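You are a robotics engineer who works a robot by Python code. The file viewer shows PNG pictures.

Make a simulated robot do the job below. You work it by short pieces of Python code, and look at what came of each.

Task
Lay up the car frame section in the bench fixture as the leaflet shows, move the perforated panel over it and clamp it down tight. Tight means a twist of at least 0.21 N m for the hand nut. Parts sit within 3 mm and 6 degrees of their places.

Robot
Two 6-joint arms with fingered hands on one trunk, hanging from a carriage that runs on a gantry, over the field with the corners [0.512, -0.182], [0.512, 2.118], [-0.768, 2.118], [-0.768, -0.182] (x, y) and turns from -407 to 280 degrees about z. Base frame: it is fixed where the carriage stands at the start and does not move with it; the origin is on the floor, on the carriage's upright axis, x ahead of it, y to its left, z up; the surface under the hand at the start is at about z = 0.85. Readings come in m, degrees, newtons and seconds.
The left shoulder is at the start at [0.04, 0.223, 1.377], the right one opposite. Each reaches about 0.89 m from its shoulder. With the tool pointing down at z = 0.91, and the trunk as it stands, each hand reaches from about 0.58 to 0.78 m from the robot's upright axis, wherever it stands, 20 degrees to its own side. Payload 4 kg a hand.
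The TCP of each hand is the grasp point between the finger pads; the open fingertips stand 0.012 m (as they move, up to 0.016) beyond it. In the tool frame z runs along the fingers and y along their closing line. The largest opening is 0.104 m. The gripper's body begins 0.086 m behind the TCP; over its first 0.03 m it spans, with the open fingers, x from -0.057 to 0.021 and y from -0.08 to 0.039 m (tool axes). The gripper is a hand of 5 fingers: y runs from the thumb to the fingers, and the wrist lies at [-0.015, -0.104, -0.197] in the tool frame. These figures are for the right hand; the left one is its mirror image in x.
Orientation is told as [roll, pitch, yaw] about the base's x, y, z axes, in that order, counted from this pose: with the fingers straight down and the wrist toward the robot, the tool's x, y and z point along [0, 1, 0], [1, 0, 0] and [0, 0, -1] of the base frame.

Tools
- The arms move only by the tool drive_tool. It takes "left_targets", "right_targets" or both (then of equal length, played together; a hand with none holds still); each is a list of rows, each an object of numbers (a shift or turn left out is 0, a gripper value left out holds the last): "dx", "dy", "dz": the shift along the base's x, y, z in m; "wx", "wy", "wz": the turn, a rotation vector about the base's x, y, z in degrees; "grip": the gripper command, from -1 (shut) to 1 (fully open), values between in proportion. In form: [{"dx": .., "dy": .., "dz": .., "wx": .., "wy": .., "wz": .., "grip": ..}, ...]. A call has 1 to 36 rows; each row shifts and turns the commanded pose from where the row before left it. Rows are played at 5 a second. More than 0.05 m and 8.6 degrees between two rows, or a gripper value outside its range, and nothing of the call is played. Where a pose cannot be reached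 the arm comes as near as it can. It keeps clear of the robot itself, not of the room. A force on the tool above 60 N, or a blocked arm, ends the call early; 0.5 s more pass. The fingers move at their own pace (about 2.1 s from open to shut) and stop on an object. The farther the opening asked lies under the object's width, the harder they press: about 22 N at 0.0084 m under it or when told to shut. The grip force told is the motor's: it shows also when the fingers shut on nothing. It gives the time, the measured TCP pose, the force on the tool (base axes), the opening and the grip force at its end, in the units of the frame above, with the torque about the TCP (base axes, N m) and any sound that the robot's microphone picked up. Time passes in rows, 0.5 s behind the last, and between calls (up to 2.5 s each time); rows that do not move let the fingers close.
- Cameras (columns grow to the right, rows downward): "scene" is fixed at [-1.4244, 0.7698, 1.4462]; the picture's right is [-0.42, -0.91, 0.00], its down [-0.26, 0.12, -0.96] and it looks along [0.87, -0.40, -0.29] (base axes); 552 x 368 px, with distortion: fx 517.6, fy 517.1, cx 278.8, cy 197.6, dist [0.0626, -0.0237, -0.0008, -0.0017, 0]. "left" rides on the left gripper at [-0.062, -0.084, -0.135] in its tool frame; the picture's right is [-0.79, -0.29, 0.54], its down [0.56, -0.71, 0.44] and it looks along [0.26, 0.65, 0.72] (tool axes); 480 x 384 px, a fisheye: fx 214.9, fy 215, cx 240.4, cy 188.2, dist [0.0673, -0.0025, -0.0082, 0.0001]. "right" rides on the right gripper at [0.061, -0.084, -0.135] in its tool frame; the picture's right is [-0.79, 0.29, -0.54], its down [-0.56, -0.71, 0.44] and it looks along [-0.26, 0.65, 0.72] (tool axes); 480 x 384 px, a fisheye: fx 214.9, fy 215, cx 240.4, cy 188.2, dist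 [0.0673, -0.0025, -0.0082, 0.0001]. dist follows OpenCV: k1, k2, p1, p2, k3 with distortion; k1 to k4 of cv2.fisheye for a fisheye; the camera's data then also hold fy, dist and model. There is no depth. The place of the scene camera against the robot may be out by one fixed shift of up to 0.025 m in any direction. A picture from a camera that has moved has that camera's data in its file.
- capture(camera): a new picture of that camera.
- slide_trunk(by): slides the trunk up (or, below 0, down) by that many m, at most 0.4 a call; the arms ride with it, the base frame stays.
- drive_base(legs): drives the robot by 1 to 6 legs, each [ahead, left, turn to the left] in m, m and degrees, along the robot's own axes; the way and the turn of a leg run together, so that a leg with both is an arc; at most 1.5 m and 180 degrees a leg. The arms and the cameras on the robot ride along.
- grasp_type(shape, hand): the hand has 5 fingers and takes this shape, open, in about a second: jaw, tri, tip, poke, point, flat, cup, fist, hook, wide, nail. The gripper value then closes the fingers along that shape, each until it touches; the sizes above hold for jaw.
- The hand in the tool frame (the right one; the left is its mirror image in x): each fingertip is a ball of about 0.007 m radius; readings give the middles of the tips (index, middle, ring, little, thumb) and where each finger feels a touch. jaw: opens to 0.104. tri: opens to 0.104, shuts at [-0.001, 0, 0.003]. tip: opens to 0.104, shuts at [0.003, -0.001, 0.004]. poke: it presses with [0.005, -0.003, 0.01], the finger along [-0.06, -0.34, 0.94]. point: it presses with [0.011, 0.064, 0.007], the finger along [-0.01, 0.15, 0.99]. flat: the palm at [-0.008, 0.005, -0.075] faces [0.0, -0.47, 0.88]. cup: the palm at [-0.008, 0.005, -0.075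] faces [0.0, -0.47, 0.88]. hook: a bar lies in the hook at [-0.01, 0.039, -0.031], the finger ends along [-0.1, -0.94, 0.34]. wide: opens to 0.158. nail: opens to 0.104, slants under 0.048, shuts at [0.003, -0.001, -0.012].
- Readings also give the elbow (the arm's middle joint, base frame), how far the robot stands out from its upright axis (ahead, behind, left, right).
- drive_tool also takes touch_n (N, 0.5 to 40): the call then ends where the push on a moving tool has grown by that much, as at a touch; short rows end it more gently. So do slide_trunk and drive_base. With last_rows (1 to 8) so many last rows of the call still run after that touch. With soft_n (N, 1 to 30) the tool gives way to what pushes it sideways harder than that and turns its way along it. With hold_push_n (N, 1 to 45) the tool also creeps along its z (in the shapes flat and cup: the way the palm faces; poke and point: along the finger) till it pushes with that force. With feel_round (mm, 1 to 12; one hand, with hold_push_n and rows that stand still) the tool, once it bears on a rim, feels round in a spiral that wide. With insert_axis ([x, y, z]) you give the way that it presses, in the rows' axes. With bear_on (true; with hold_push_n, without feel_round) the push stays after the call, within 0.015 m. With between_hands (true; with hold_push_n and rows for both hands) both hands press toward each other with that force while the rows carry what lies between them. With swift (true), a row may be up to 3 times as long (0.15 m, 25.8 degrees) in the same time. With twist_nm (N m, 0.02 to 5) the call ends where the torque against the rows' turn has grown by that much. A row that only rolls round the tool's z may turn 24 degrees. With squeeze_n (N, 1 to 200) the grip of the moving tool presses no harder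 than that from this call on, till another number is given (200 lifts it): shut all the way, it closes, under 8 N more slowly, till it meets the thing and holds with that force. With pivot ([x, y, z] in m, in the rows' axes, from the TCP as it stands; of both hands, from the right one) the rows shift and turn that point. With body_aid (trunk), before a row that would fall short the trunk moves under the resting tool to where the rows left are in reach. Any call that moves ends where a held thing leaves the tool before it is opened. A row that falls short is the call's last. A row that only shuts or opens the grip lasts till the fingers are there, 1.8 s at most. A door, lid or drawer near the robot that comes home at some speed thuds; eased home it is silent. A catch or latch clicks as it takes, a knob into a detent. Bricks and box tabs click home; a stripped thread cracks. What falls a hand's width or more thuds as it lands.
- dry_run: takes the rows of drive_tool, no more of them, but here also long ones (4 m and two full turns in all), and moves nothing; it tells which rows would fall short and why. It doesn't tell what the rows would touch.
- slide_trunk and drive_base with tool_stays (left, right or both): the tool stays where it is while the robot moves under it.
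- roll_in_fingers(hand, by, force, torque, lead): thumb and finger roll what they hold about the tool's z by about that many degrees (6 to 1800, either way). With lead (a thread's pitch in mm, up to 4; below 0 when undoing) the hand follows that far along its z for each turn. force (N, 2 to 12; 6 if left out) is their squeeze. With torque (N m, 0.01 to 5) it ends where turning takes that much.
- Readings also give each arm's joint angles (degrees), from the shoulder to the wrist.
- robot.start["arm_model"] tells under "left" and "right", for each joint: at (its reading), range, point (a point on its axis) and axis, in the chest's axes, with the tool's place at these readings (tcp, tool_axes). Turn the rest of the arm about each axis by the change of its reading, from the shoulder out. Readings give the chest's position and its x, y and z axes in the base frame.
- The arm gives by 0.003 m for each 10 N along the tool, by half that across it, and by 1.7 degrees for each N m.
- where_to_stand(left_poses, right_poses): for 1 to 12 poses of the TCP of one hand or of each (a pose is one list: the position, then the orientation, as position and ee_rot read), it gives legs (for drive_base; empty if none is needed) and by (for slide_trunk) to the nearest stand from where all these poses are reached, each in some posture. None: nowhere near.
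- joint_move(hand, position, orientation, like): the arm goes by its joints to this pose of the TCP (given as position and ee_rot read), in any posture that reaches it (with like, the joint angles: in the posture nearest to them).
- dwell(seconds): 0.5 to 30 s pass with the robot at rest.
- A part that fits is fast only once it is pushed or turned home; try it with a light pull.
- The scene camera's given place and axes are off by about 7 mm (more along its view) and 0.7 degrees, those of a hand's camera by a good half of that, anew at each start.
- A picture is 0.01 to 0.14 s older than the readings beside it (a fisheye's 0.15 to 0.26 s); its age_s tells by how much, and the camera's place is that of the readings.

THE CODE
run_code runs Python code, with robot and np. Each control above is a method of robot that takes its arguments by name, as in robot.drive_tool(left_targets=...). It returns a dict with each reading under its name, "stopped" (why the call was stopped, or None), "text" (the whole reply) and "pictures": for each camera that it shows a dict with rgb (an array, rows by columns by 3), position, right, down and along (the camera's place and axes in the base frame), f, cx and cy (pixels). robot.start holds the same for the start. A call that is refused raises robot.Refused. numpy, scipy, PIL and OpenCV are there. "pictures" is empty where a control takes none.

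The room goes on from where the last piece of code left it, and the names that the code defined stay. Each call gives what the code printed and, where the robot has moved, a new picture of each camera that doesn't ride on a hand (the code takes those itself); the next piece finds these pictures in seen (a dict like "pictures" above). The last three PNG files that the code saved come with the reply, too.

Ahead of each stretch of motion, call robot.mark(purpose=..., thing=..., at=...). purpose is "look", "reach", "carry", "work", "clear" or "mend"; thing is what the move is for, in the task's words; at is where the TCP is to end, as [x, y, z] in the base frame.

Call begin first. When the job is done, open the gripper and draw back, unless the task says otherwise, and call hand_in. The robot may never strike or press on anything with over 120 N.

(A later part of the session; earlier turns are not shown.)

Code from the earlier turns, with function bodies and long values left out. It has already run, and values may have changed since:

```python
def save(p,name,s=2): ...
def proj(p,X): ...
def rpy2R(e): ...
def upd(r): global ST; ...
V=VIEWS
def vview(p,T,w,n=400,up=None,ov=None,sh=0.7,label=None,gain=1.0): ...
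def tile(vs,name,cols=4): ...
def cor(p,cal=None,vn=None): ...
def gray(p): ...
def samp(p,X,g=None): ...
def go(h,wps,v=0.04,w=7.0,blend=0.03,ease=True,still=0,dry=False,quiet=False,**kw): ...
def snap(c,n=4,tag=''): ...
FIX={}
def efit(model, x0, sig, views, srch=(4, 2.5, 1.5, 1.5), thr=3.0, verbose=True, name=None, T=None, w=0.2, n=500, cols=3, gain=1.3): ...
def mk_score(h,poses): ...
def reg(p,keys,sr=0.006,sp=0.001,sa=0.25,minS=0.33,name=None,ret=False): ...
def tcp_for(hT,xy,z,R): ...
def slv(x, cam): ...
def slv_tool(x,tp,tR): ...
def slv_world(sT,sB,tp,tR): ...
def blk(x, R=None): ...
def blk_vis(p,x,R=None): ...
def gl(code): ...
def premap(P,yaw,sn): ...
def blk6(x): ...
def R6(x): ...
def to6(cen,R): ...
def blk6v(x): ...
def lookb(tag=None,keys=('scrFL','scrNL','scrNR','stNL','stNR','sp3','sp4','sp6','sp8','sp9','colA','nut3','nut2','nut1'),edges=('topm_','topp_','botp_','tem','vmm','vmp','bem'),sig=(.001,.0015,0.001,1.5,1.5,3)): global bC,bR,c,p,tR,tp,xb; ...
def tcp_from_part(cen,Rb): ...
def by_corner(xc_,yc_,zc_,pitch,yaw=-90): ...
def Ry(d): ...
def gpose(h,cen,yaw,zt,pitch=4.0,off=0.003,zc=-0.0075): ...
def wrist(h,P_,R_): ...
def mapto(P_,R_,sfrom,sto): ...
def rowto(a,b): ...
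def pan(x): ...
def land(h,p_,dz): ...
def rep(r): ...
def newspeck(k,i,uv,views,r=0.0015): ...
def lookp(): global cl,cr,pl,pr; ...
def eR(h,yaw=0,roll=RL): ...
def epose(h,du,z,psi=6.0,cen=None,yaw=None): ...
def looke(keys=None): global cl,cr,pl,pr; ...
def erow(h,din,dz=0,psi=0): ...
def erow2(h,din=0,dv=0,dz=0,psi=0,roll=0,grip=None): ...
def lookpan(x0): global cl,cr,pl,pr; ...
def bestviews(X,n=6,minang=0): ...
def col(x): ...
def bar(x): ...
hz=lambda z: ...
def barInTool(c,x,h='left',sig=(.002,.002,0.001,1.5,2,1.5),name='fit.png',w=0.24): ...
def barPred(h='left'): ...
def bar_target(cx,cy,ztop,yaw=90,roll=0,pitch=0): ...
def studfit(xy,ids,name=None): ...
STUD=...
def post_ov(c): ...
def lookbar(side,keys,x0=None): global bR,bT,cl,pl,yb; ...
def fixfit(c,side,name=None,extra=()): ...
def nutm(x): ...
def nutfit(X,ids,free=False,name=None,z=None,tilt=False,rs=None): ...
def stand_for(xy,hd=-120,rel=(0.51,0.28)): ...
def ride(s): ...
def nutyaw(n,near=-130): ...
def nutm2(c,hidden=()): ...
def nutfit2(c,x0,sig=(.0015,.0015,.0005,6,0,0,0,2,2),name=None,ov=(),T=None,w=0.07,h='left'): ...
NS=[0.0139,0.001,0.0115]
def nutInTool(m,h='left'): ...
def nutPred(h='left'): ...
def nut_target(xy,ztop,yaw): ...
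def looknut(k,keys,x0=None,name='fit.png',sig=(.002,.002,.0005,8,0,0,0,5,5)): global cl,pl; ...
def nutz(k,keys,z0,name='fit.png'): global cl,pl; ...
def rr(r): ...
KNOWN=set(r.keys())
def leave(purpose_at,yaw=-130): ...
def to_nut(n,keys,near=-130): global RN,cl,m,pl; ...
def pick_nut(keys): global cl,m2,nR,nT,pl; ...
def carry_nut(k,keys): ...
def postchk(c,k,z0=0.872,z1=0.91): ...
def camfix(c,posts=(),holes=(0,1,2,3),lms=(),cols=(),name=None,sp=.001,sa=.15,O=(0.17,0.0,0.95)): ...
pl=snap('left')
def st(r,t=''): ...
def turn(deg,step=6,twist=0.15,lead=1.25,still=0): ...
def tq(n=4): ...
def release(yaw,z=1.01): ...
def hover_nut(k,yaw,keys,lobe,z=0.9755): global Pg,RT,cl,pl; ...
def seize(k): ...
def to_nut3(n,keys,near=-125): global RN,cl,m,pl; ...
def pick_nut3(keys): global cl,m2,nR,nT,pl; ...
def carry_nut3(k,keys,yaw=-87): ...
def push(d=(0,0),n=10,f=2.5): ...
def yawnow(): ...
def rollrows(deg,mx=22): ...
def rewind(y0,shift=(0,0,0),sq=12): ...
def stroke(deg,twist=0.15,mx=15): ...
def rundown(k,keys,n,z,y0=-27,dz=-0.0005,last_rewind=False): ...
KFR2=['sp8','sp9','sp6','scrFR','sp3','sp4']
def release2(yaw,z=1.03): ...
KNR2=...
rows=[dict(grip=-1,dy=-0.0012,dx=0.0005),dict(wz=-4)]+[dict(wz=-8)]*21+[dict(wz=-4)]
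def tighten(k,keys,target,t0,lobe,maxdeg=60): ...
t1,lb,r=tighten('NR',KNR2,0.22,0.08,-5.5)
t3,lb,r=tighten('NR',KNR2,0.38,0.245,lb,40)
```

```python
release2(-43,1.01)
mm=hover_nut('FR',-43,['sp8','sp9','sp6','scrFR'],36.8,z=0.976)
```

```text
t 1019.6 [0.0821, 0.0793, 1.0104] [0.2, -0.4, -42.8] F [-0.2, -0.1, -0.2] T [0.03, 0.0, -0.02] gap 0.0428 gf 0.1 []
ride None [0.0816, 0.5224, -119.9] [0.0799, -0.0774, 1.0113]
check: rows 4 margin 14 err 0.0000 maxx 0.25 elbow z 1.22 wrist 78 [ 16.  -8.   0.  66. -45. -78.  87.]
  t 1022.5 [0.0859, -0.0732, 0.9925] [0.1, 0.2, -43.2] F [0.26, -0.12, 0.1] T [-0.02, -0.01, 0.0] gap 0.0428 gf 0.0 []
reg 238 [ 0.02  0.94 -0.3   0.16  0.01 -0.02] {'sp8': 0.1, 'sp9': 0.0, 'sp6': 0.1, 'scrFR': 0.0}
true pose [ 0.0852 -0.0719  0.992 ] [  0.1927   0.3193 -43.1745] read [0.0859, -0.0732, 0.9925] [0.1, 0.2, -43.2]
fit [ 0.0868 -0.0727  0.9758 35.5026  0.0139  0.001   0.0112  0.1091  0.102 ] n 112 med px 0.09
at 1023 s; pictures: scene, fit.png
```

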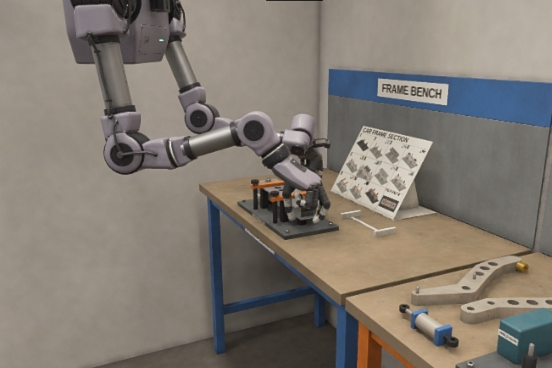

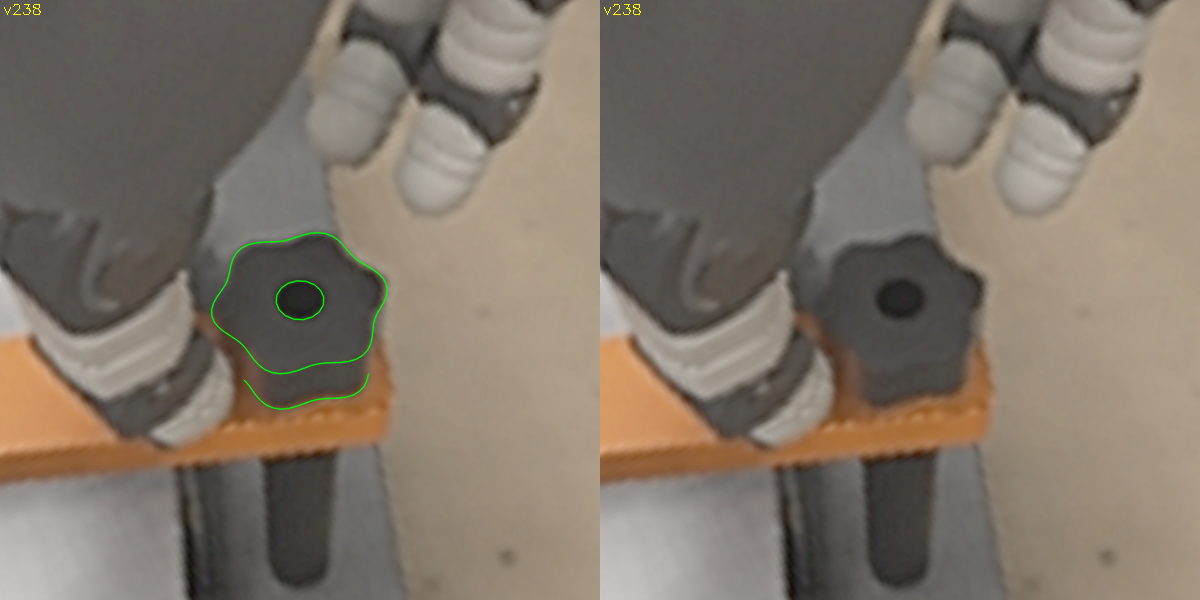

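```python
RT=rpy2R([0,0,-66]); Pg=tcp_for([0,0,0],(mm[:2]+STUD['FR'])/2,0.9742,RT)
seize('FR')
m5=nutz('FR',KFR2,0.9758); lb=m5[3]
r=upd(robot.drive_tool(left_targets=[dict(wz=-2)]+[dict(wz=-4)]*34,twist_nm=0.12)); st(r); FIX.pop('left',None); print(r.get('left_touch'))
t0=tq(2); m5=nutz('FR',KFR2,0.9758); print('nut turned',(lb-m5[3])%60); lb=m5[3]
```

```text
check: rows 6 margin 15 err 0.0000 maxx 0.25 elbow z 1.21 wrist 63 [  9.  -6.   0.  72. -40. -63.  66.]
  t 1024.6 [0.0881, -0.0724, 0.9751] [-0.5, -0.4, -65.6] F [-0.1, 0.6, 0.6] T [0.02, 0.01, -0.01] gap 0.0428 gf 0.0 []
grip  t 1026.5 [0.0889, -0.0723, 0.974] [-0.5, -0.4, -65.6] F [0.34, -0.15, 0.18] T [-0.02, -0.02, -0.02] gap 0.0213 gf 15.5 []
[[-0.0059, 0.013, 0.0037], [0.007, 0.0096, 0.0036], None, None, [-0.0007, -0.0135, 0.001]]
reg 239 [ 0.28 -0.23  0.23 -0.09 -0.06 -0.1 ] {'sp8': 0.1, 'sp9': 0.0, 'scrFR': 0.0}
true pose [ 0.0879 -0.0724  0.9732] [ -0.3522  -0.4609 -65.7071] read [0.0889, -0.0723, 0.974] [-0.5, -0.4, -65.6]
fit [ 0.0864 -0.0724  0.9754 36.9227  0.0139  0.001   0.0112  0.0678  0.065 ] n 85 med px 0.10
 stopped in row 27 (left hand): the torque grew by the amount asked; the commanded pose is  t 1035.5 [0.0873, -0.074, 0.9731] [0.1, -0.8, -169.0] F [1.0, -2.2, 0.1] T [0.0, 0.02, 0.09] gap 0.018 gf 22.2 []
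[[-0.007, 0.0132, 0.0038], [0.007, 0.0102, 0.0042], None, None, [0.0001, -0.0148, 0.0023]]
torque z [0.06, 0.04] mean 0.05
reg 240 [ 0.27  0.03 -0.09 -0.01 -0.02  0.03] {'sp8': 0.1, 'sp9': 0.0, 'sp6': 0.1, 'scrFR': 0.0}
true pose [ 0.0864 -0.0743  0.9735] [  -0.0812   -0.5418 -168.9079] read [0.0874, -0.0741, 0.973] [-0.2, -0.6, -168.9]
fit [ 0.0862 -0.0724  0.9754 -2.3328  0.0139  0.001   0.0112  0.2762 -0.1938] n 86 med px 0.10
nut turned 39.255478923732596
at 1037 s; pictures: scene, fit.png
```

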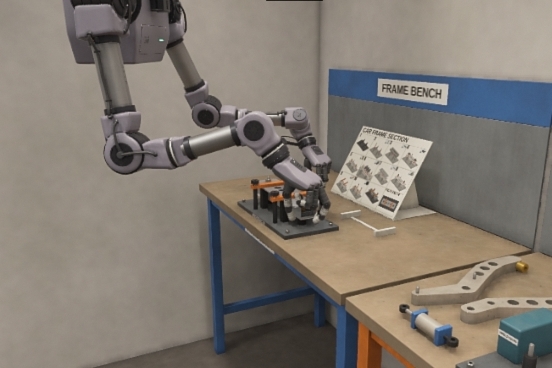

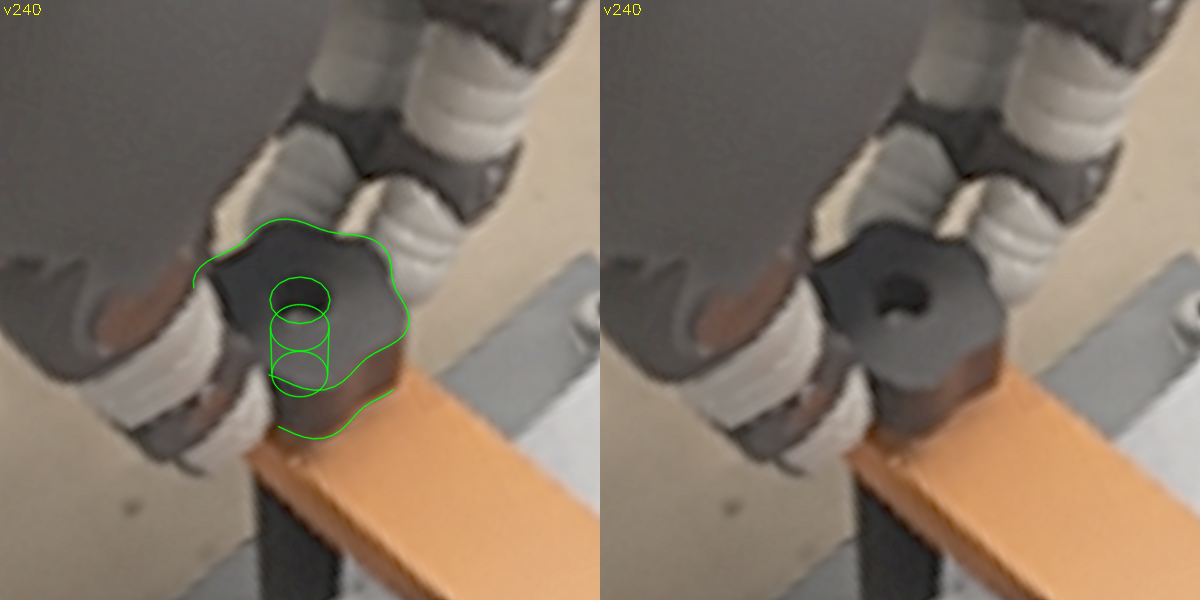

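```python
r=rewind(yawnow()+64,(0,0.001,0.0005),sq=200); print(r.get('left_touch'))
t0=tq(2); m5=nutz('FR',KFR2,0.9756); lb=m5[3]
t1,lb,r=tighten('FR',KFR2,0.35,t0,lb,72)
```

```text
rewind  t 1039.3 [0.0858, -0.0716, 0.9752] [-0.2, -0.8, -105.1] F [0.01, -0.39, -0.03] T [-0.01, 0.05, 0.01] gap 0.0214 gf 15.4 []
[[-0.005, 0.0125, 0.0048], [0.0083, 0.0117, 0.0042], None, None, [0.0009, -0.0151, 0.0028]]
torque z [0.05, 0.0] mean 0.025
no landmarks
true pose [ 0.0856 -0.0722  0.9748] [  -0.1278   -0.8104 -105.0786] read [0.0856, -0.0714, 0.9752] [-0.2, -0.8, -105.1]
fit [ 0.0862 -0.0725  0.9745 -0.5118  0.0139  0.001   0.0112  0.0543 -0.0485] n 75 med px 0.15
  t 1048.2 [0.0865, -0.074, 0.9745] [0.0, -0.6, -176.6] F [0.6, -5.2, 0.9] T [0.01, 0.04, 0.25] gap 0.0171 gf 21.8 []
[[-0.0065, 0.0131, 0.0038], [0.0072, 0.0104, 0.0046], None, None, [0.0001, -0.0137, 0.0028]]
torque z [0.23, 0.23] mean 0.23
reg 242 [-0.48 -0.68  0.43 -0.14  0.05 -0.06] {'sp8': 0.0, 'sp9': 0.1, 'scrFR': 0.0}
true pose [ 0.0861 -0.0746  0.9748] [   0.1837   -0.6437 -176.711 ] read [0.0865, -0.074, 0.9745] [0.0, -0.6, -176.6]
fit [ 0.0861 -0.0724  0.9752  4.1563  0.0139  0.001   0.0112  0.1185 -0.7354] n 87 med px 0.11
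hand turned 71.5, nut turned 55.3 (mod 60)
at 1049 s; pictures: scene, fit.png
```

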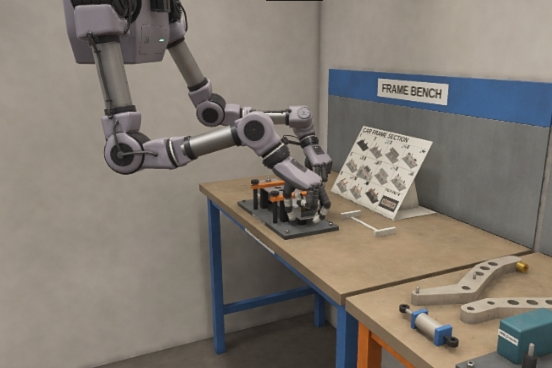

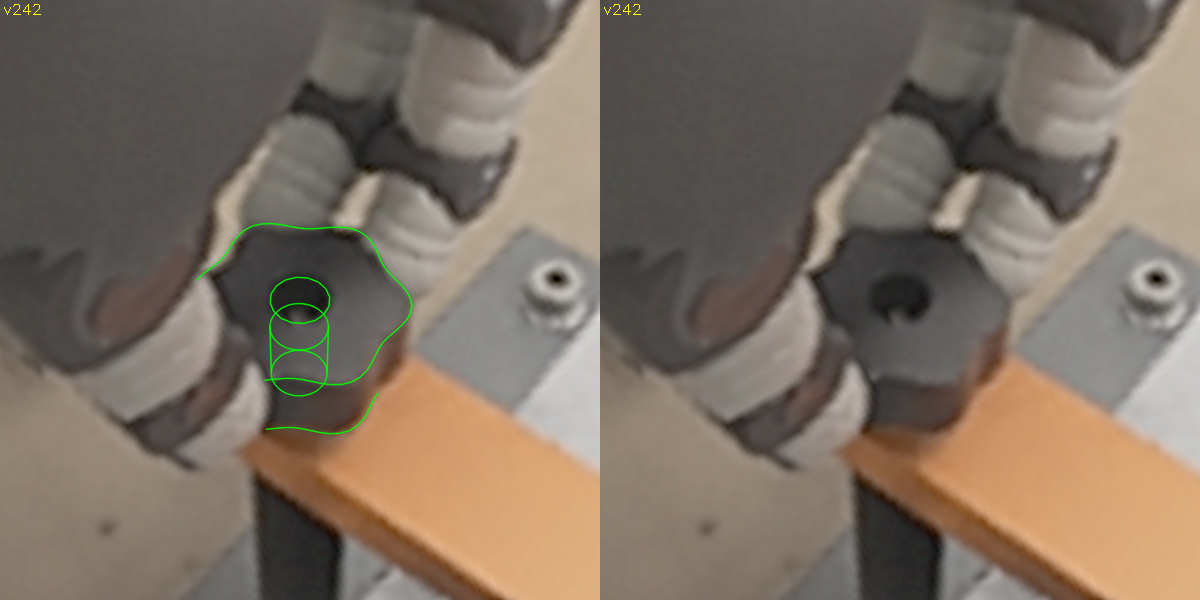

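```python
t2,lb,r=tighten('FR',KFR2,0.37,0.235,lb,38)
```

```text
stopped in row 12 (left hand): the torque grew by the amount asked; the commanded pose is  t 1052.4 [0.086, -0.0755, 0.975] [0.3, -0.8, 162.1] F [0.0, -3.6, 0.6] T [0.0, 0.01, 0.3] gap 0.0172 gf 21.9 []
[[-0.0071, 0.014, 0.0044], [0.0055, 0.0092, 0.0042], None, None, [-0.0013, -0.0137, 0.0031]]
torque z [0.33, 0.39] mean 0.36
reg 243 [-0.88 -1.91  0.69 -0.    0.32  0.79] {'sp8': 0.1, 'sp9': 0.3, 'scrFR': 1.3}
true pose [ 0.0838 -0.0768  0.9755] [  0.4288  -1.1312 162.905 ] read [0.0861, -0.0755, 0.975] [0.3, -0.8, 162.1]
fit [ 0.0862 -0.0724  0.9778 53.9084  0.0139  0.001   0.0112 -0.0118 -1.3465] n 90 med px 0.12
hand turned 21.3, nut turned 10.2 (mod 60)
at 1053 s; pictures: scene, fit.png
```

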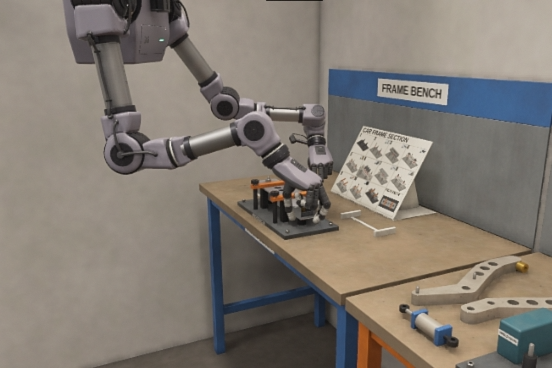

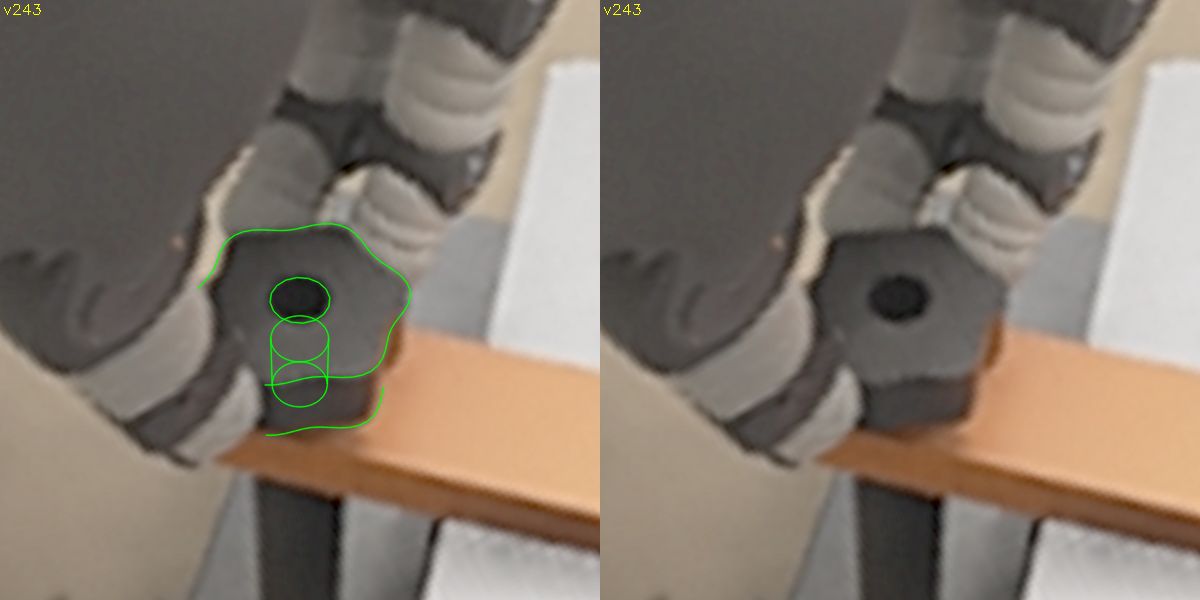

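```python
print([k for k in r.keys() if k not in KNOWN])
release2(-146.3,1.01)
mm=hover_nut('FL',-146.3,['sp3','sp4','sp6','sp8','sp9','stNL'][:5],15.7,z=0.9755)
```

```text
['left_touch', "left joints allow a turn about the tool's z of", 'stopped in row 12 (left hand)']
  t 1057.4 [0.084, -0.0765, 1.0109] [0.1, -0.8, -146.0] F [0.4, 0.2, 0.6] T [0.01, -0.01, 0.0] gap 0.0433 gf 0.0 []
ride None [0.2532, 0.5196, -120.0] [0.2585, -0.0738, 1.0119]
check: rows 3 margin 34 err 0.0000 maxx 0.45 elbow z 1.21 wrist 62 [  7.  11.   0.  88.  29. -62. -30.]
  t 1060.9 [0.2547, -0.073, 0.9917] [0.2, 0.1, -146.2] F [-0.19, -0.21, 0.04] T [-0.04, 0.03, 0.04] gap 0.0433 gf 0.1 []
reg 244 [ 0.48  0.28 -0.35  0.1  -0.13  0.01] {'sp3': 0.2, 'sp4': 0.1, 'sp6': 0.1}
true pose [ 0.2547 -0.0716  0.9917] [   0.1956    0.2923 -146.248 ] read [0.2547, -0.073, 0.9917] [0.2, 0.1, -146.2]
fit [ 0.2557 -0.0734  0.9753 29.9363  0.0139  0.001   0.0112  0.4014 -0.1701] n 98 med px 0.13
at 1061 s; pictures: scene, fit.png
```

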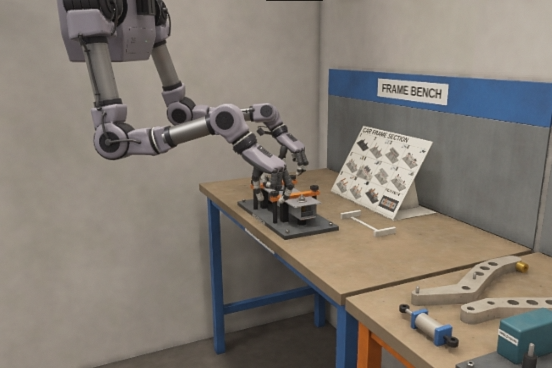

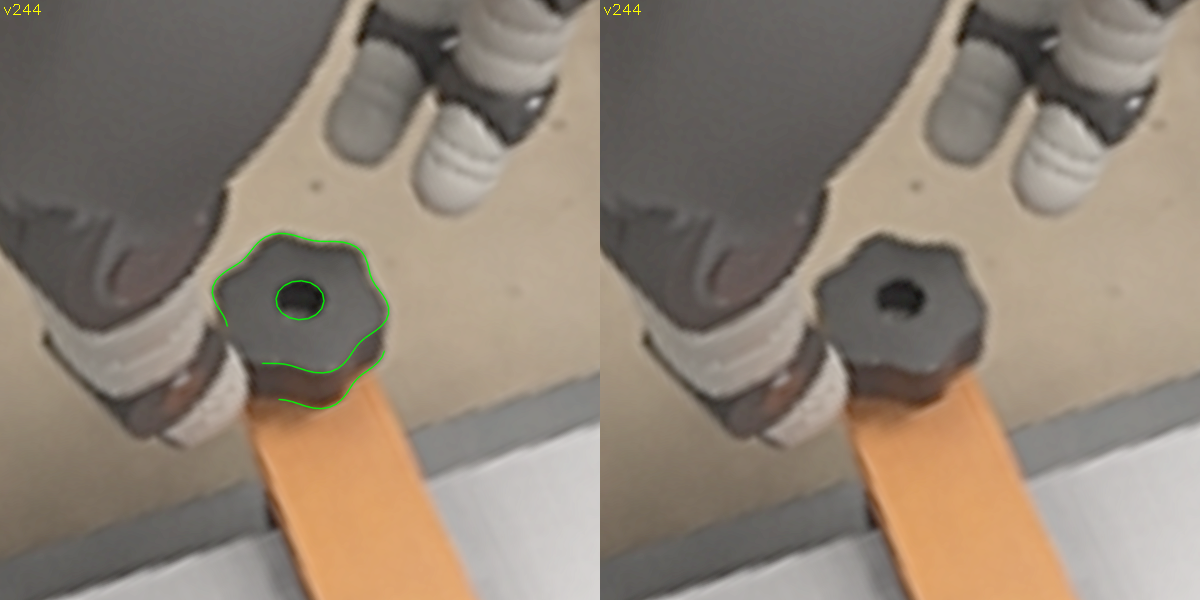

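```python
def lobeang(i,k,z=0.9755):
    c=cor(V[i]); g_=gray(c); X=np.array([*STUD[k],z]); best=[]
    for yw in range(0,60,3):
        M=nutm([*X,yw,*NS]); o=M['top']-X; u=o/np.linalg.norm(o,axis=1,keepdims=True)
        best.append(max(np.abs(samp(c,M['top']+[0,0,dz]+0.0007*u,g_)-samp(c,M['top']+[0,0,dz]-0.0007*u,g_)).mean() for dz in(-0.001,0,0.001)))
    x=efit(nutm,[*X,3*int(np.argmax(best)),*NS,0,0],(.0007,.0007,.0007,8,0,0,0,0.1,0.1),[(c,['top','hole'])],srch=(1.5,1,1),verbose=False)
    return x,vview(c,X,0.05,300,ov=[nutm(x)['top']],gain=1.7,label='%s v%d %.1f'%(k,i,x[3]%60))
ts=[]
for k,ids in(('FL',[207,210,211,225,232,244]),('NL',[203,222,223,224,236]),('FR',[225,232,244]),('NR',[238,239,242,244])):
    for i in ids:
        uv=proj(cor(V[i]),np.array([*STUD[k],0.9755]))
        if 10<uv[0]<470 and 10<uv[1]<374: ts.append(lobeang(i,k)[1])
tile(ts,'lobes.png',6); save(pl,'l.png')
```

```text
at 1061 s; pictures: lobes.png, l.png
```

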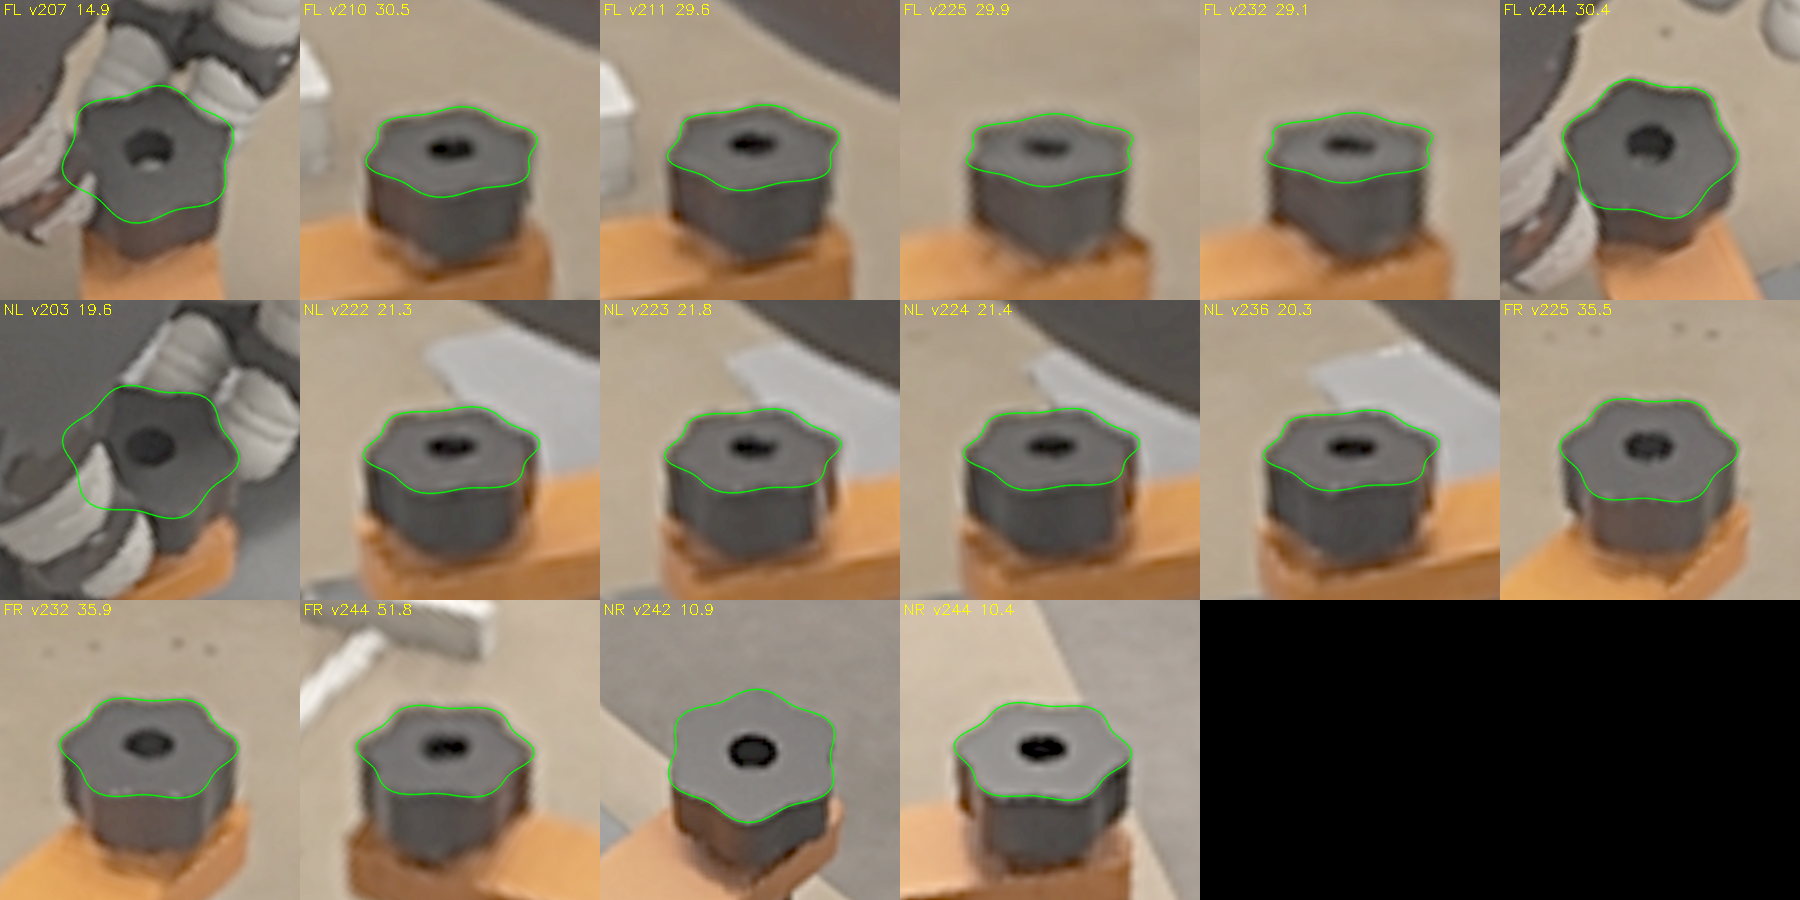

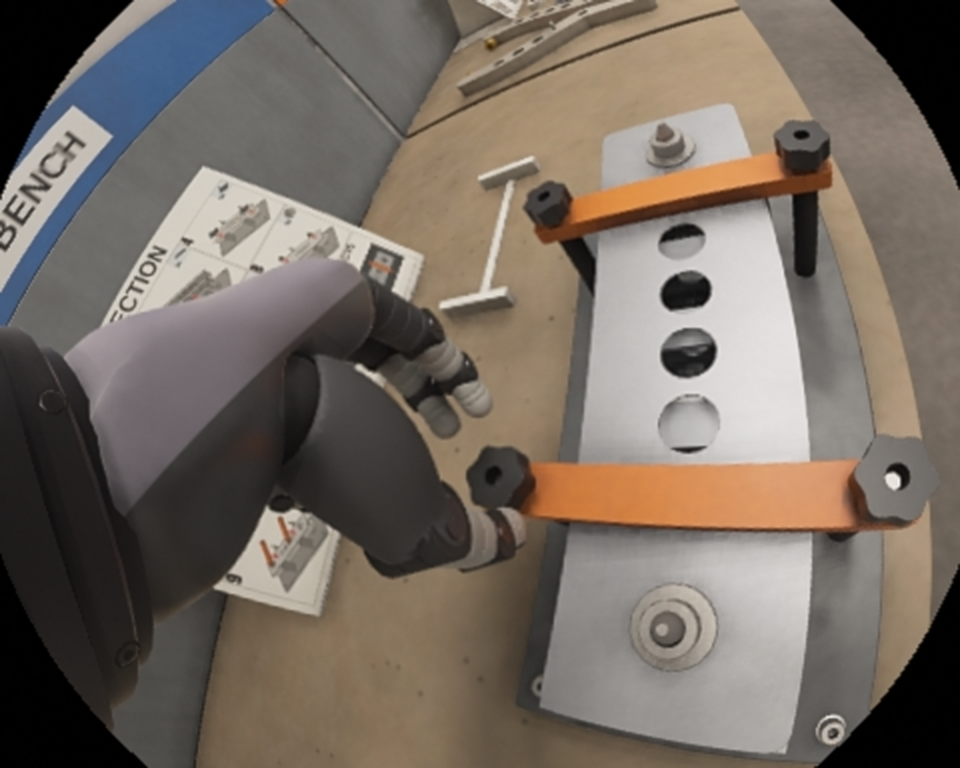

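```python
RT=rpy2R([0,0,-130]); Pg=tcp_for([0.0005,0,0],(mm[:2]+STUD['FL'])/2,0.9745,RT)
seize('FL'); robot.mark(purpose='mend',thing='hand nut',at=[*STUD['FL'],0.974])
KFL=['sp3','sp4','sp6','sp8','sp9']
t0=tq(2); m5=nutz('FL',KFL,0.9755); lb=m5[3]
t1,lb,r=tighten('FL',KFL,0.33,t0,lb,70)
```

```text
check: rows 5 margin 30 err 0.0000 maxx 0.44 elbow z 1.20 wrist 55 [  5.   7.   0.  86.  14. -55. -13.]
  t 1062.5 [0.2567, -0.0734, 0.9749] [-0.4, 0.0, -129.9] F [0.4, -0.8, -0.5] T [0.03, 0.01, 0.02] gap 0.0433 gf 0.0 []
grip  t 1064.4 [0.2569, -0.0731, 0.9746] [-0.5, 0.0, -129.9] F [-0.02, -0.02, 0.31] T [-0.05, 0.06, 0.01] gap 0.0205 gf 16.7 []
[[-0.0063, 0.0121, 0.0045], [0.0069, 0.012, 0.0029], None, None, [-0.0006, -0.0155, 0.0035]]
torque z [-0.01, 0.0] mean -0.005
reg 245 [ 0.1   0.31  0.33  0.   -0.02 -0.03] {'sp3': 0.1, 'sp4': 0.1, 'sp9': 0.1}
true pose [ 0.2554 -0.0725  0.9751] [  -0.4299   -0.012  -129.9366] read [0.2568, -0.0733, 0.9745] [-0.5, 0.0, -129.9]
fit [ 0.256  -0.0725  0.9761 29.9929  0.0139  0.001   0.0112  1.0027 -0.0366] n 81 med px 0.12
 stopped in row 12 (left hand): the torque grew by the amount asked; the commanded pose is  t 1069.8 [0.2574, -0.0745, 0.9744] [0.2, -0.1, -151.6] F [2.0, -1.6, 0.0] T [-0.06, 0.03, 0.32] gap 0.0186 gf 21.8 []
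[[-0.0072, 0.0138, 0.004], [0.006, 0.0108, 0.0049], None, None, [-0.0004, -0.014, 0.0022]]
torque z [0.31, 0.32] mean 0.315
reg 246 [-0.29 -0.51  0.26 -0.09  0.01 -0.07] {'sp3': 0.1, 'sp4': 0.1}
true pose [ 0.257  -0.0746  0.9742] [   0.2797   -0.1085 -151.6529] read [0.2574, -0.0745, 0.9744] [0.2, -0.1, -151.6]
fit [ 0.2561 -0.0729  0.9746 23.5362  0.0139  0.001   0.0112  0.2433 -0.1389] n 86 med px 0.11
hand turned 21.7, nut turned 6.5 (mod 60)
at 1071 s; pictures: scene, fit.png
```

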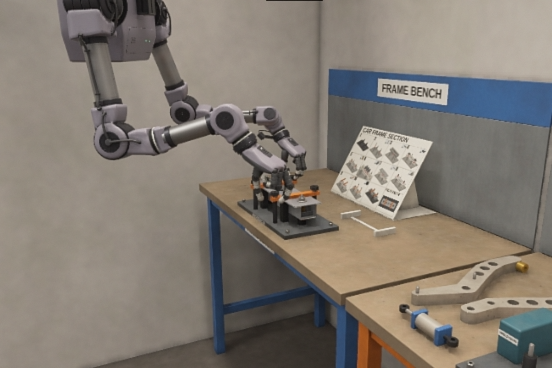

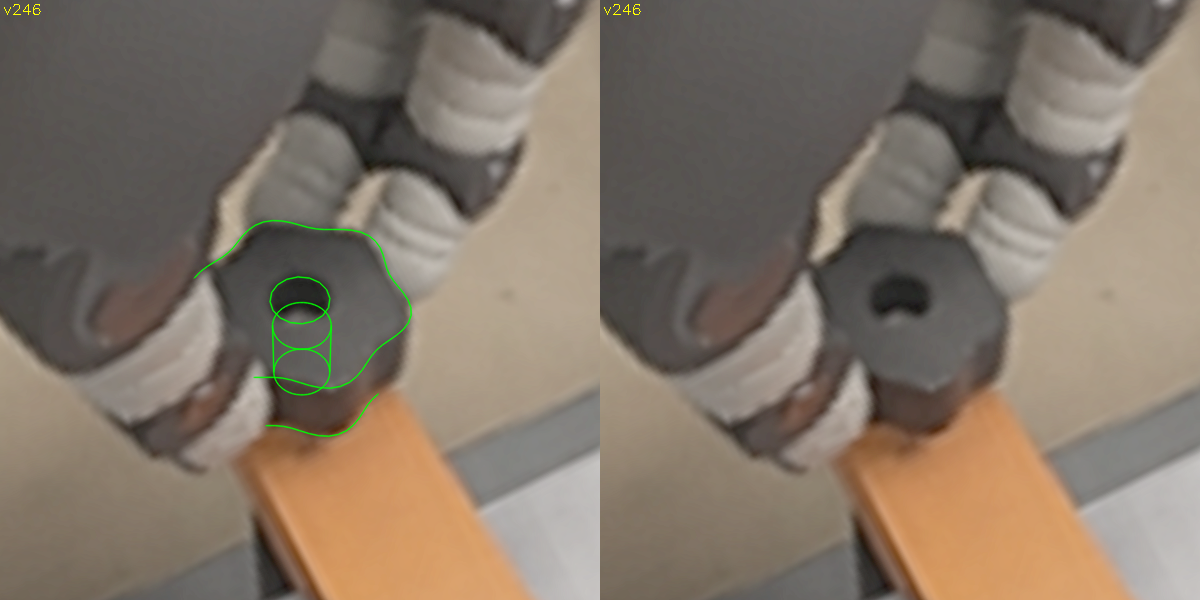

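```python
t2,lb,r=tighten('FL',KFL,0.37,0.315,lb,8)
release2(-141,1.01)
mm=hover_nut('NL',-141,['scrNL','scrNR'],21,z=0.9755)
x_,t_=lobeang(pl['id'],'FL'); print('FL lobe now',x_[3]%60)
```

```text
stopped in row 4 (left hand): the torque grew by the amount asked; the commanded pose is n t 1072.2 [0.2576, -0.0747, 0.9746] [0.2, -0.1, -156.4] F [2.4, -1.9, -0.1] T [-0.04, 0.04, 0.27] gap 0.0181 gf 22.1 []
[[-0.0074, 0.0141, 0.0034], [0.006, 0.0105, 0.0053], None, None, [0.0006, -0.0142, 0.0031]]
torque z [0.36, 0.32] mean 0.34
reg 247 [ 0.04 -0.54  0.3  -0.09 -0.04 -0.06] {'sp3': 0.0, 'sp4': 0.1}
true pose [ 0.2571 -0.0747  0.9747] [   0.3389   -0.0686 -156.4057] read [0.2576, -0.0747, 0.9746] [0.2, -0.1, -156.4]
fit [ 0.256  -0.0726  0.975  20.8989  0.0139  0.001   0.0112  0.2699 -0.5451] n 87 med px 0.10
hand turned 4.8, nut turned 2.6 (mod 60)
  t 1076.4 [0.2581, -0.0738, 1.0106] [0.1, 0.0, -141.2] F [-0.7, 0.5, 0.8] T [0.01, 0.01, 0.01] gap 0.042 gf 0.1 []
ride None [0.2531, 0.6667, -120.0] [0.2595, 0.0733, 1.0107]
check: rows 3 margin 32 err 0.0000 maxx 0.45 elbow z 1.21 wrist 61 [  6.   9.   0.  89.  24. -61. -24.]
  t 1079.5 [0.2565, 0.0793, 0.9919] [0.0, 0.0, -140.8] F [-0.26, 0.2, -0.31] T [-0.01, -0.02, -0.01] gap 0.042 gf 0.0 []
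reg 248 [-0.2  -0.28  0.15 -0.03  0.04 -0.05] {'scrNL': 0.0, 'scrNR': 0.0}
true pose [0.2561 0.0783 0.9921] [   0.1073   -0.0293 -140.8239] read [0.2565, 0.0793, 0.9919] [0.0, 0.0, -140.8]
fit [ 0.2562  0.0773  0.9754 20.3059  0.0139  0.001   0.0112  0.5359 -0.0629] n 109 med px 0.10
FL lobe now 53.079282587641515
at 1080 s; pictures: scene, fit.png
```

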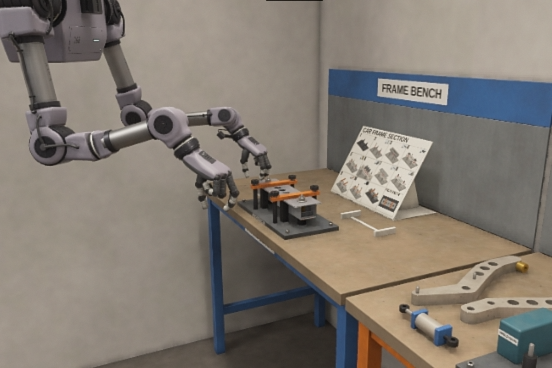

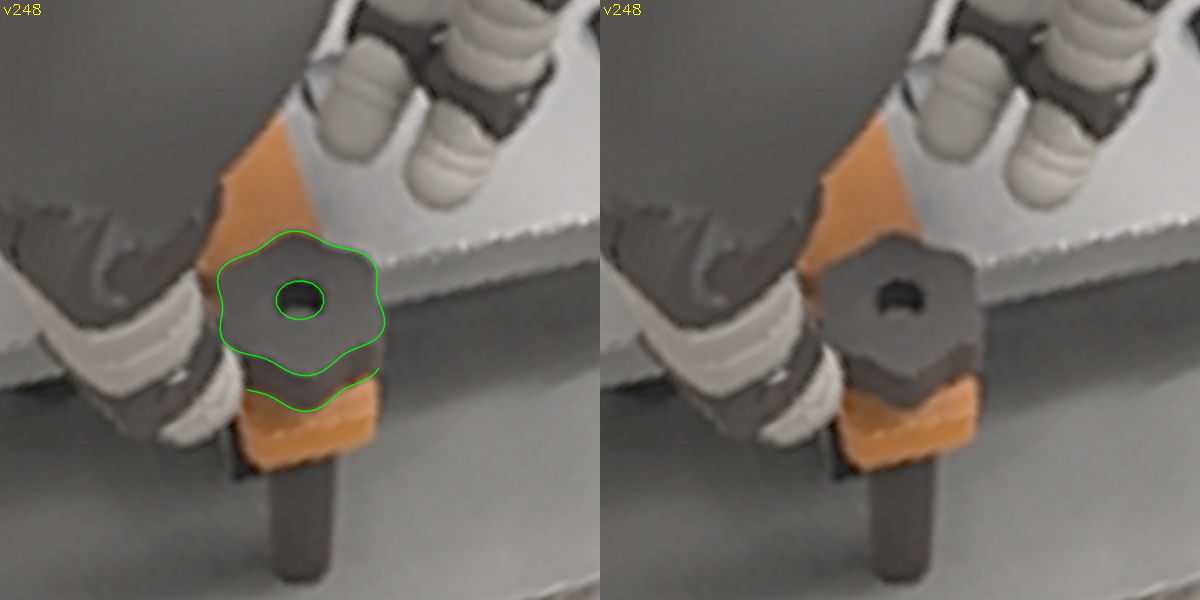

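```python
Pg=tcp_for([0.0005,0,0],(mm[:2]+STUD['NL'])/2,0.9745,RT)
seize('NL')
KNL=['scrNL','scrNR']
t0=tq(2); m5=nutz('NL',KNL,0.9755); lb=m5[3]
t1,lb,r=tighten('NL',KNL,0.36,t0,lb,56)
```

```text
check: rows 4 margin 32 err 0.0000 maxx 0.44 elbow z 1.21 wrist 58 [  6.   9.   0.  85.  24. -58. -26.]
  t 1080.7 [0.2549, 0.0772, 0.9754] [0.0, 0.1, -141.2] F [-0.4, 0.8, 0.6] T [0.02, -0.04, 0.0] gap 0.042 gf 0.0 []
grip  t 1082.9 [0.2557, 0.0773, 0.9741] [0.1, 0.2, -141.2] F [0.22, 0.26, 0.04] T [-0.01, 0.01, -0.01] gap 0.0208 gf 19.4 []
[[-0.0041, 0.0121, 0.0041], [0.0075, 0.0136, 0.0046], None, None, [0.0003, -0.0136, 0.0031]]
torque z [0.01, -0.03] mean -0.01
reg 249 [ 0.28  0.55 -0.28  0.05 -0.1  -0.05] {'scrNL': 0.0, 'scrNR': 0.1}
true pose [0.2551 0.0781 0.9741] [   0.1419    0.2028 -141.254 ] read [0.2558, 0.0774, 0.9741] [0.1, 0.1, -141.2]
fit [ 0.2558  0.0777  0.9764 21.5944  0.0139  0.001   0.0112  0.32   -0.2153] n 79 med px 0.10
 stopped in row 12 (left hand): the torque grew by the amount asked; the commanded pose is  t 1088.2 [0.256, 0.08, 0.9736] [-0.5, -0.1, -162.7] F [0.9, 6.3, 1.4] T [-0.03, -0.02, 0.36] gap 0.0198 gf 22.2 []
[[-0.005, 0.0101, 0.0027], [0.0078, 0.0116, 0.0037], None, None, [0.0002, -0.013, 0.0025]]
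torque z [0.42, 0.45] mean 0.435
reg 250 [-0.6  -0.07 -0.05 -0.01  0.06 -0.02] {'scrNL': 0.0, 'scrNR': 0.0}
true pose [0.2551 0.0805 0.9733] [  -0.4746   -0.1169 -162.7758] read [0.2564, 0.0804, 0.9729] [-0.5, -0.1, -162.8]
fit [ 0.2559  0.0776  0.9753 19.651   0.0139  0.001   0.0112  0.062  -0.1833] n 76 med px 0.10
hand turned 21.6, nut turned 1.9 (mod 60)
at 1089 s; pictures: scene, fit.png
```

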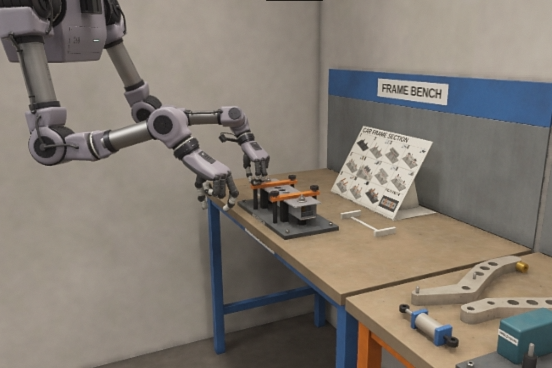

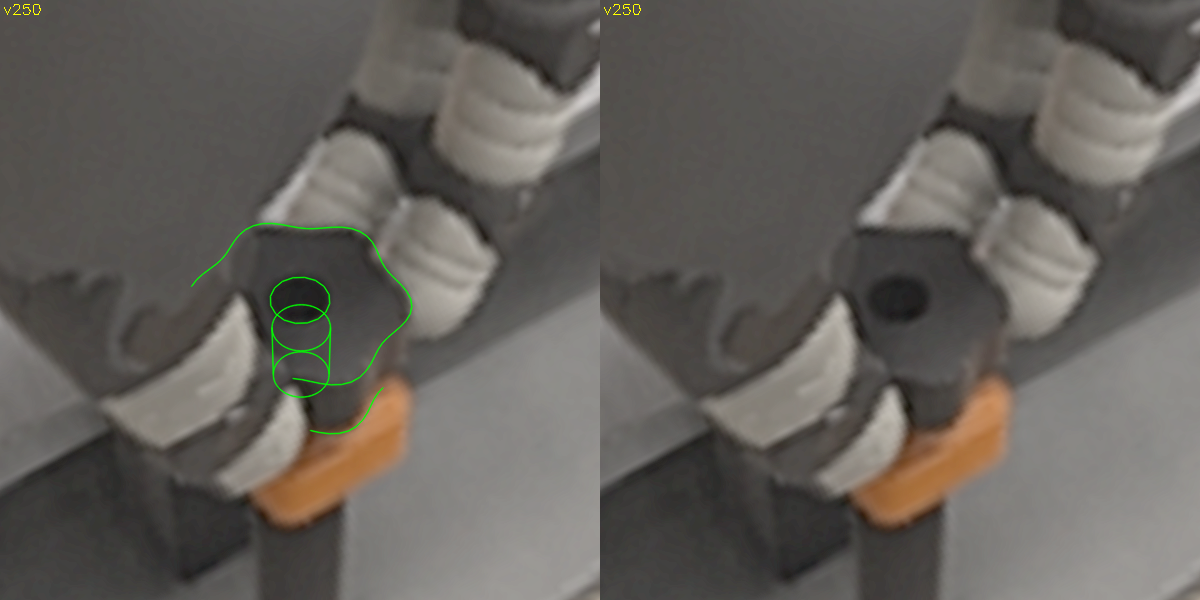

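```python
release2(-163,1.06)
pl=snap('left'); reg(pl,['scrNL','scrNR','scrFL'])
ts=[]
for k in ['NL','NR','FR','FL']:
    try:
        x,v=lobeang(pl['id'],k); print(k,np.round(x[:3],4),round(x[3]%60,1)); ts.append(v)
    except Exception as e: print(k,e)
tile(ts,'nuts.png',4)
from PIL import Image
Image.fromarray(np.asarray(pl['rgb']).astype(np.uint8)).resize((960,768),Image.LANCZOS).save('left.png')
```

```text
t 1092.7 [0.257, 0.0806, 1.0595] [-0.4, -0.1, -163.6] F [0.1, -0.2, -0.2] T [0.04, 0.02, 0.0] gap 0.0419 gf 0.0 []
reg 251 [-0.33 -1.94 -0.77 -0.14 -0.07 -0.07] {'scrNL': 0.2, 'scrNR': 0.1, 'scrFL': 0.1}
NL [0.2557 0.0777 0.9756] 21.3
NR [0.0857 0.0782 0.9755] 13.1
FR [ 0.0887 -0.0723  0.9756] 48.8
FL [ 0.2561 -0.0723  0.9753] 17.9
at 1093 s; pictures: scene, nuts.png, left.png
```

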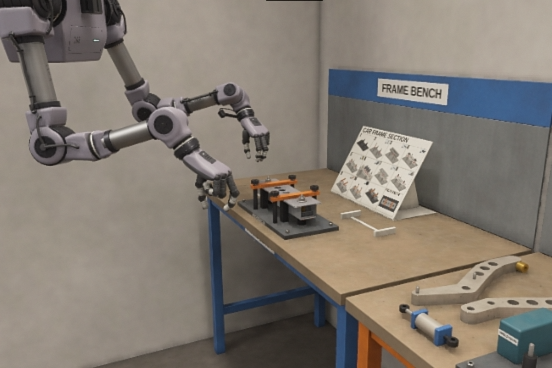

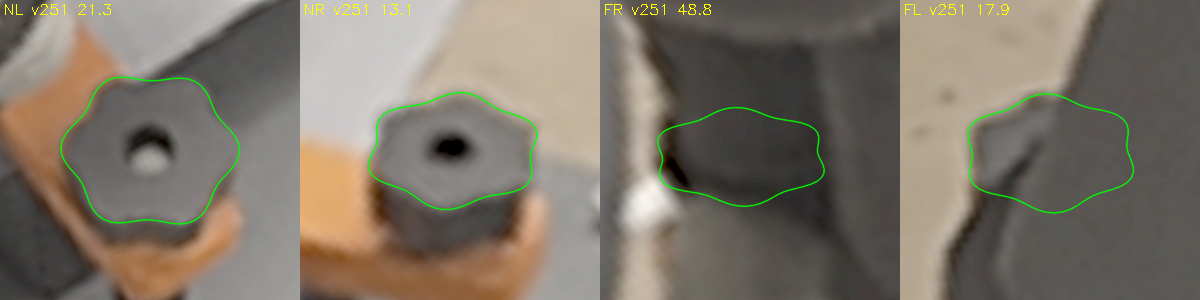

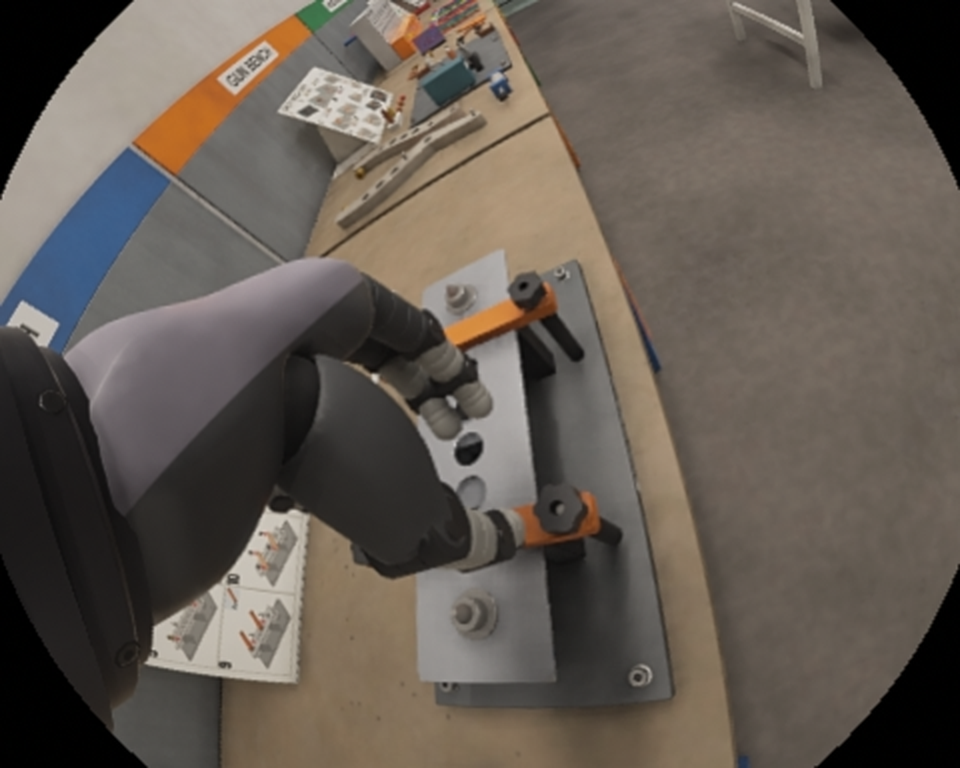

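```python
def campose(P,yaw):
    a=np.radians(yaw); y=np.array([np.cos(a),np.sin(a),0]); x=np.array([-np.sin(a),np.cos(a),0]); z=np.array([0,0,-1.])
    R=np.c_[x,y,z]
    c=dict(cor(pl)); c['position']=np.array(P)+R@[-0.062,-0.084,-0.135]; c['right']=R@[-0.79,-0.29,0.54]; c['down']=R@[0.56,-0.71,0.44]; c['along']=R@[0.26,0.65,0.72]
    return c
for P,yw in [([0.257,0.0806,1.0595],-163.6),([0.33,0.13,1.10],-120),([0.32,0.12,1.10],-115),([0.34,0.12,1.10],-125),([0.31,0.13,1.11],-110)]:
    c=campose(P,yw)
    print(P,yw,{k:(2*np.array(proj(c,np.array([*STUD[k],0.9755])))).round().tolist() for k in STUD})
out=go('left',[([0.33,0.13,1.10],-120,1.0)],dry=True)
```

```text
[0.257, 0.0806, 1.0595] -163.6 {'NL': [558.0, 505.0], 'FL': [366.0, 544.0], 'NR': [524.0, 283.0], 'FR': [380.0, 354.0]}
[0.33, 0.13, 1.1] -120 {'NL': [583.0, 390.0], 'FL': [455.0, 333.0], 'NR': [681.0, 214.0], 'FR': [546.0, 199.0]}
[0.32, 0.12, 1.1] -115 {'NL': [597.0, 406.0], 'FL': [470.0, 332.0], 'NR': [713.0, 226.0], 'FR': [572.0, 197.0]}
[0.34, 0.12, 1.1] -125 {'NL': [591.0, 384.0], 'FL': [453.0, 341.0], 'NR': [671.0, 208.0], 'FR': [534.0, 204.0]}
[0.31, 0.13, 1.11] -110 {'NL': [591.0, 415.0], 'FL': [478.0, 330.0], 'NR': [723.0, 243.0], 'FR': [588.0, 201.0]}
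check: rows 8 margin 23 err 0.0000 maxx 0.53 elbow z 1.21 wrist 72 [ -9.  18.   0. 121.  13. -73.   9.]
at 1093 s; pictures: none, as the robot has not moved
```

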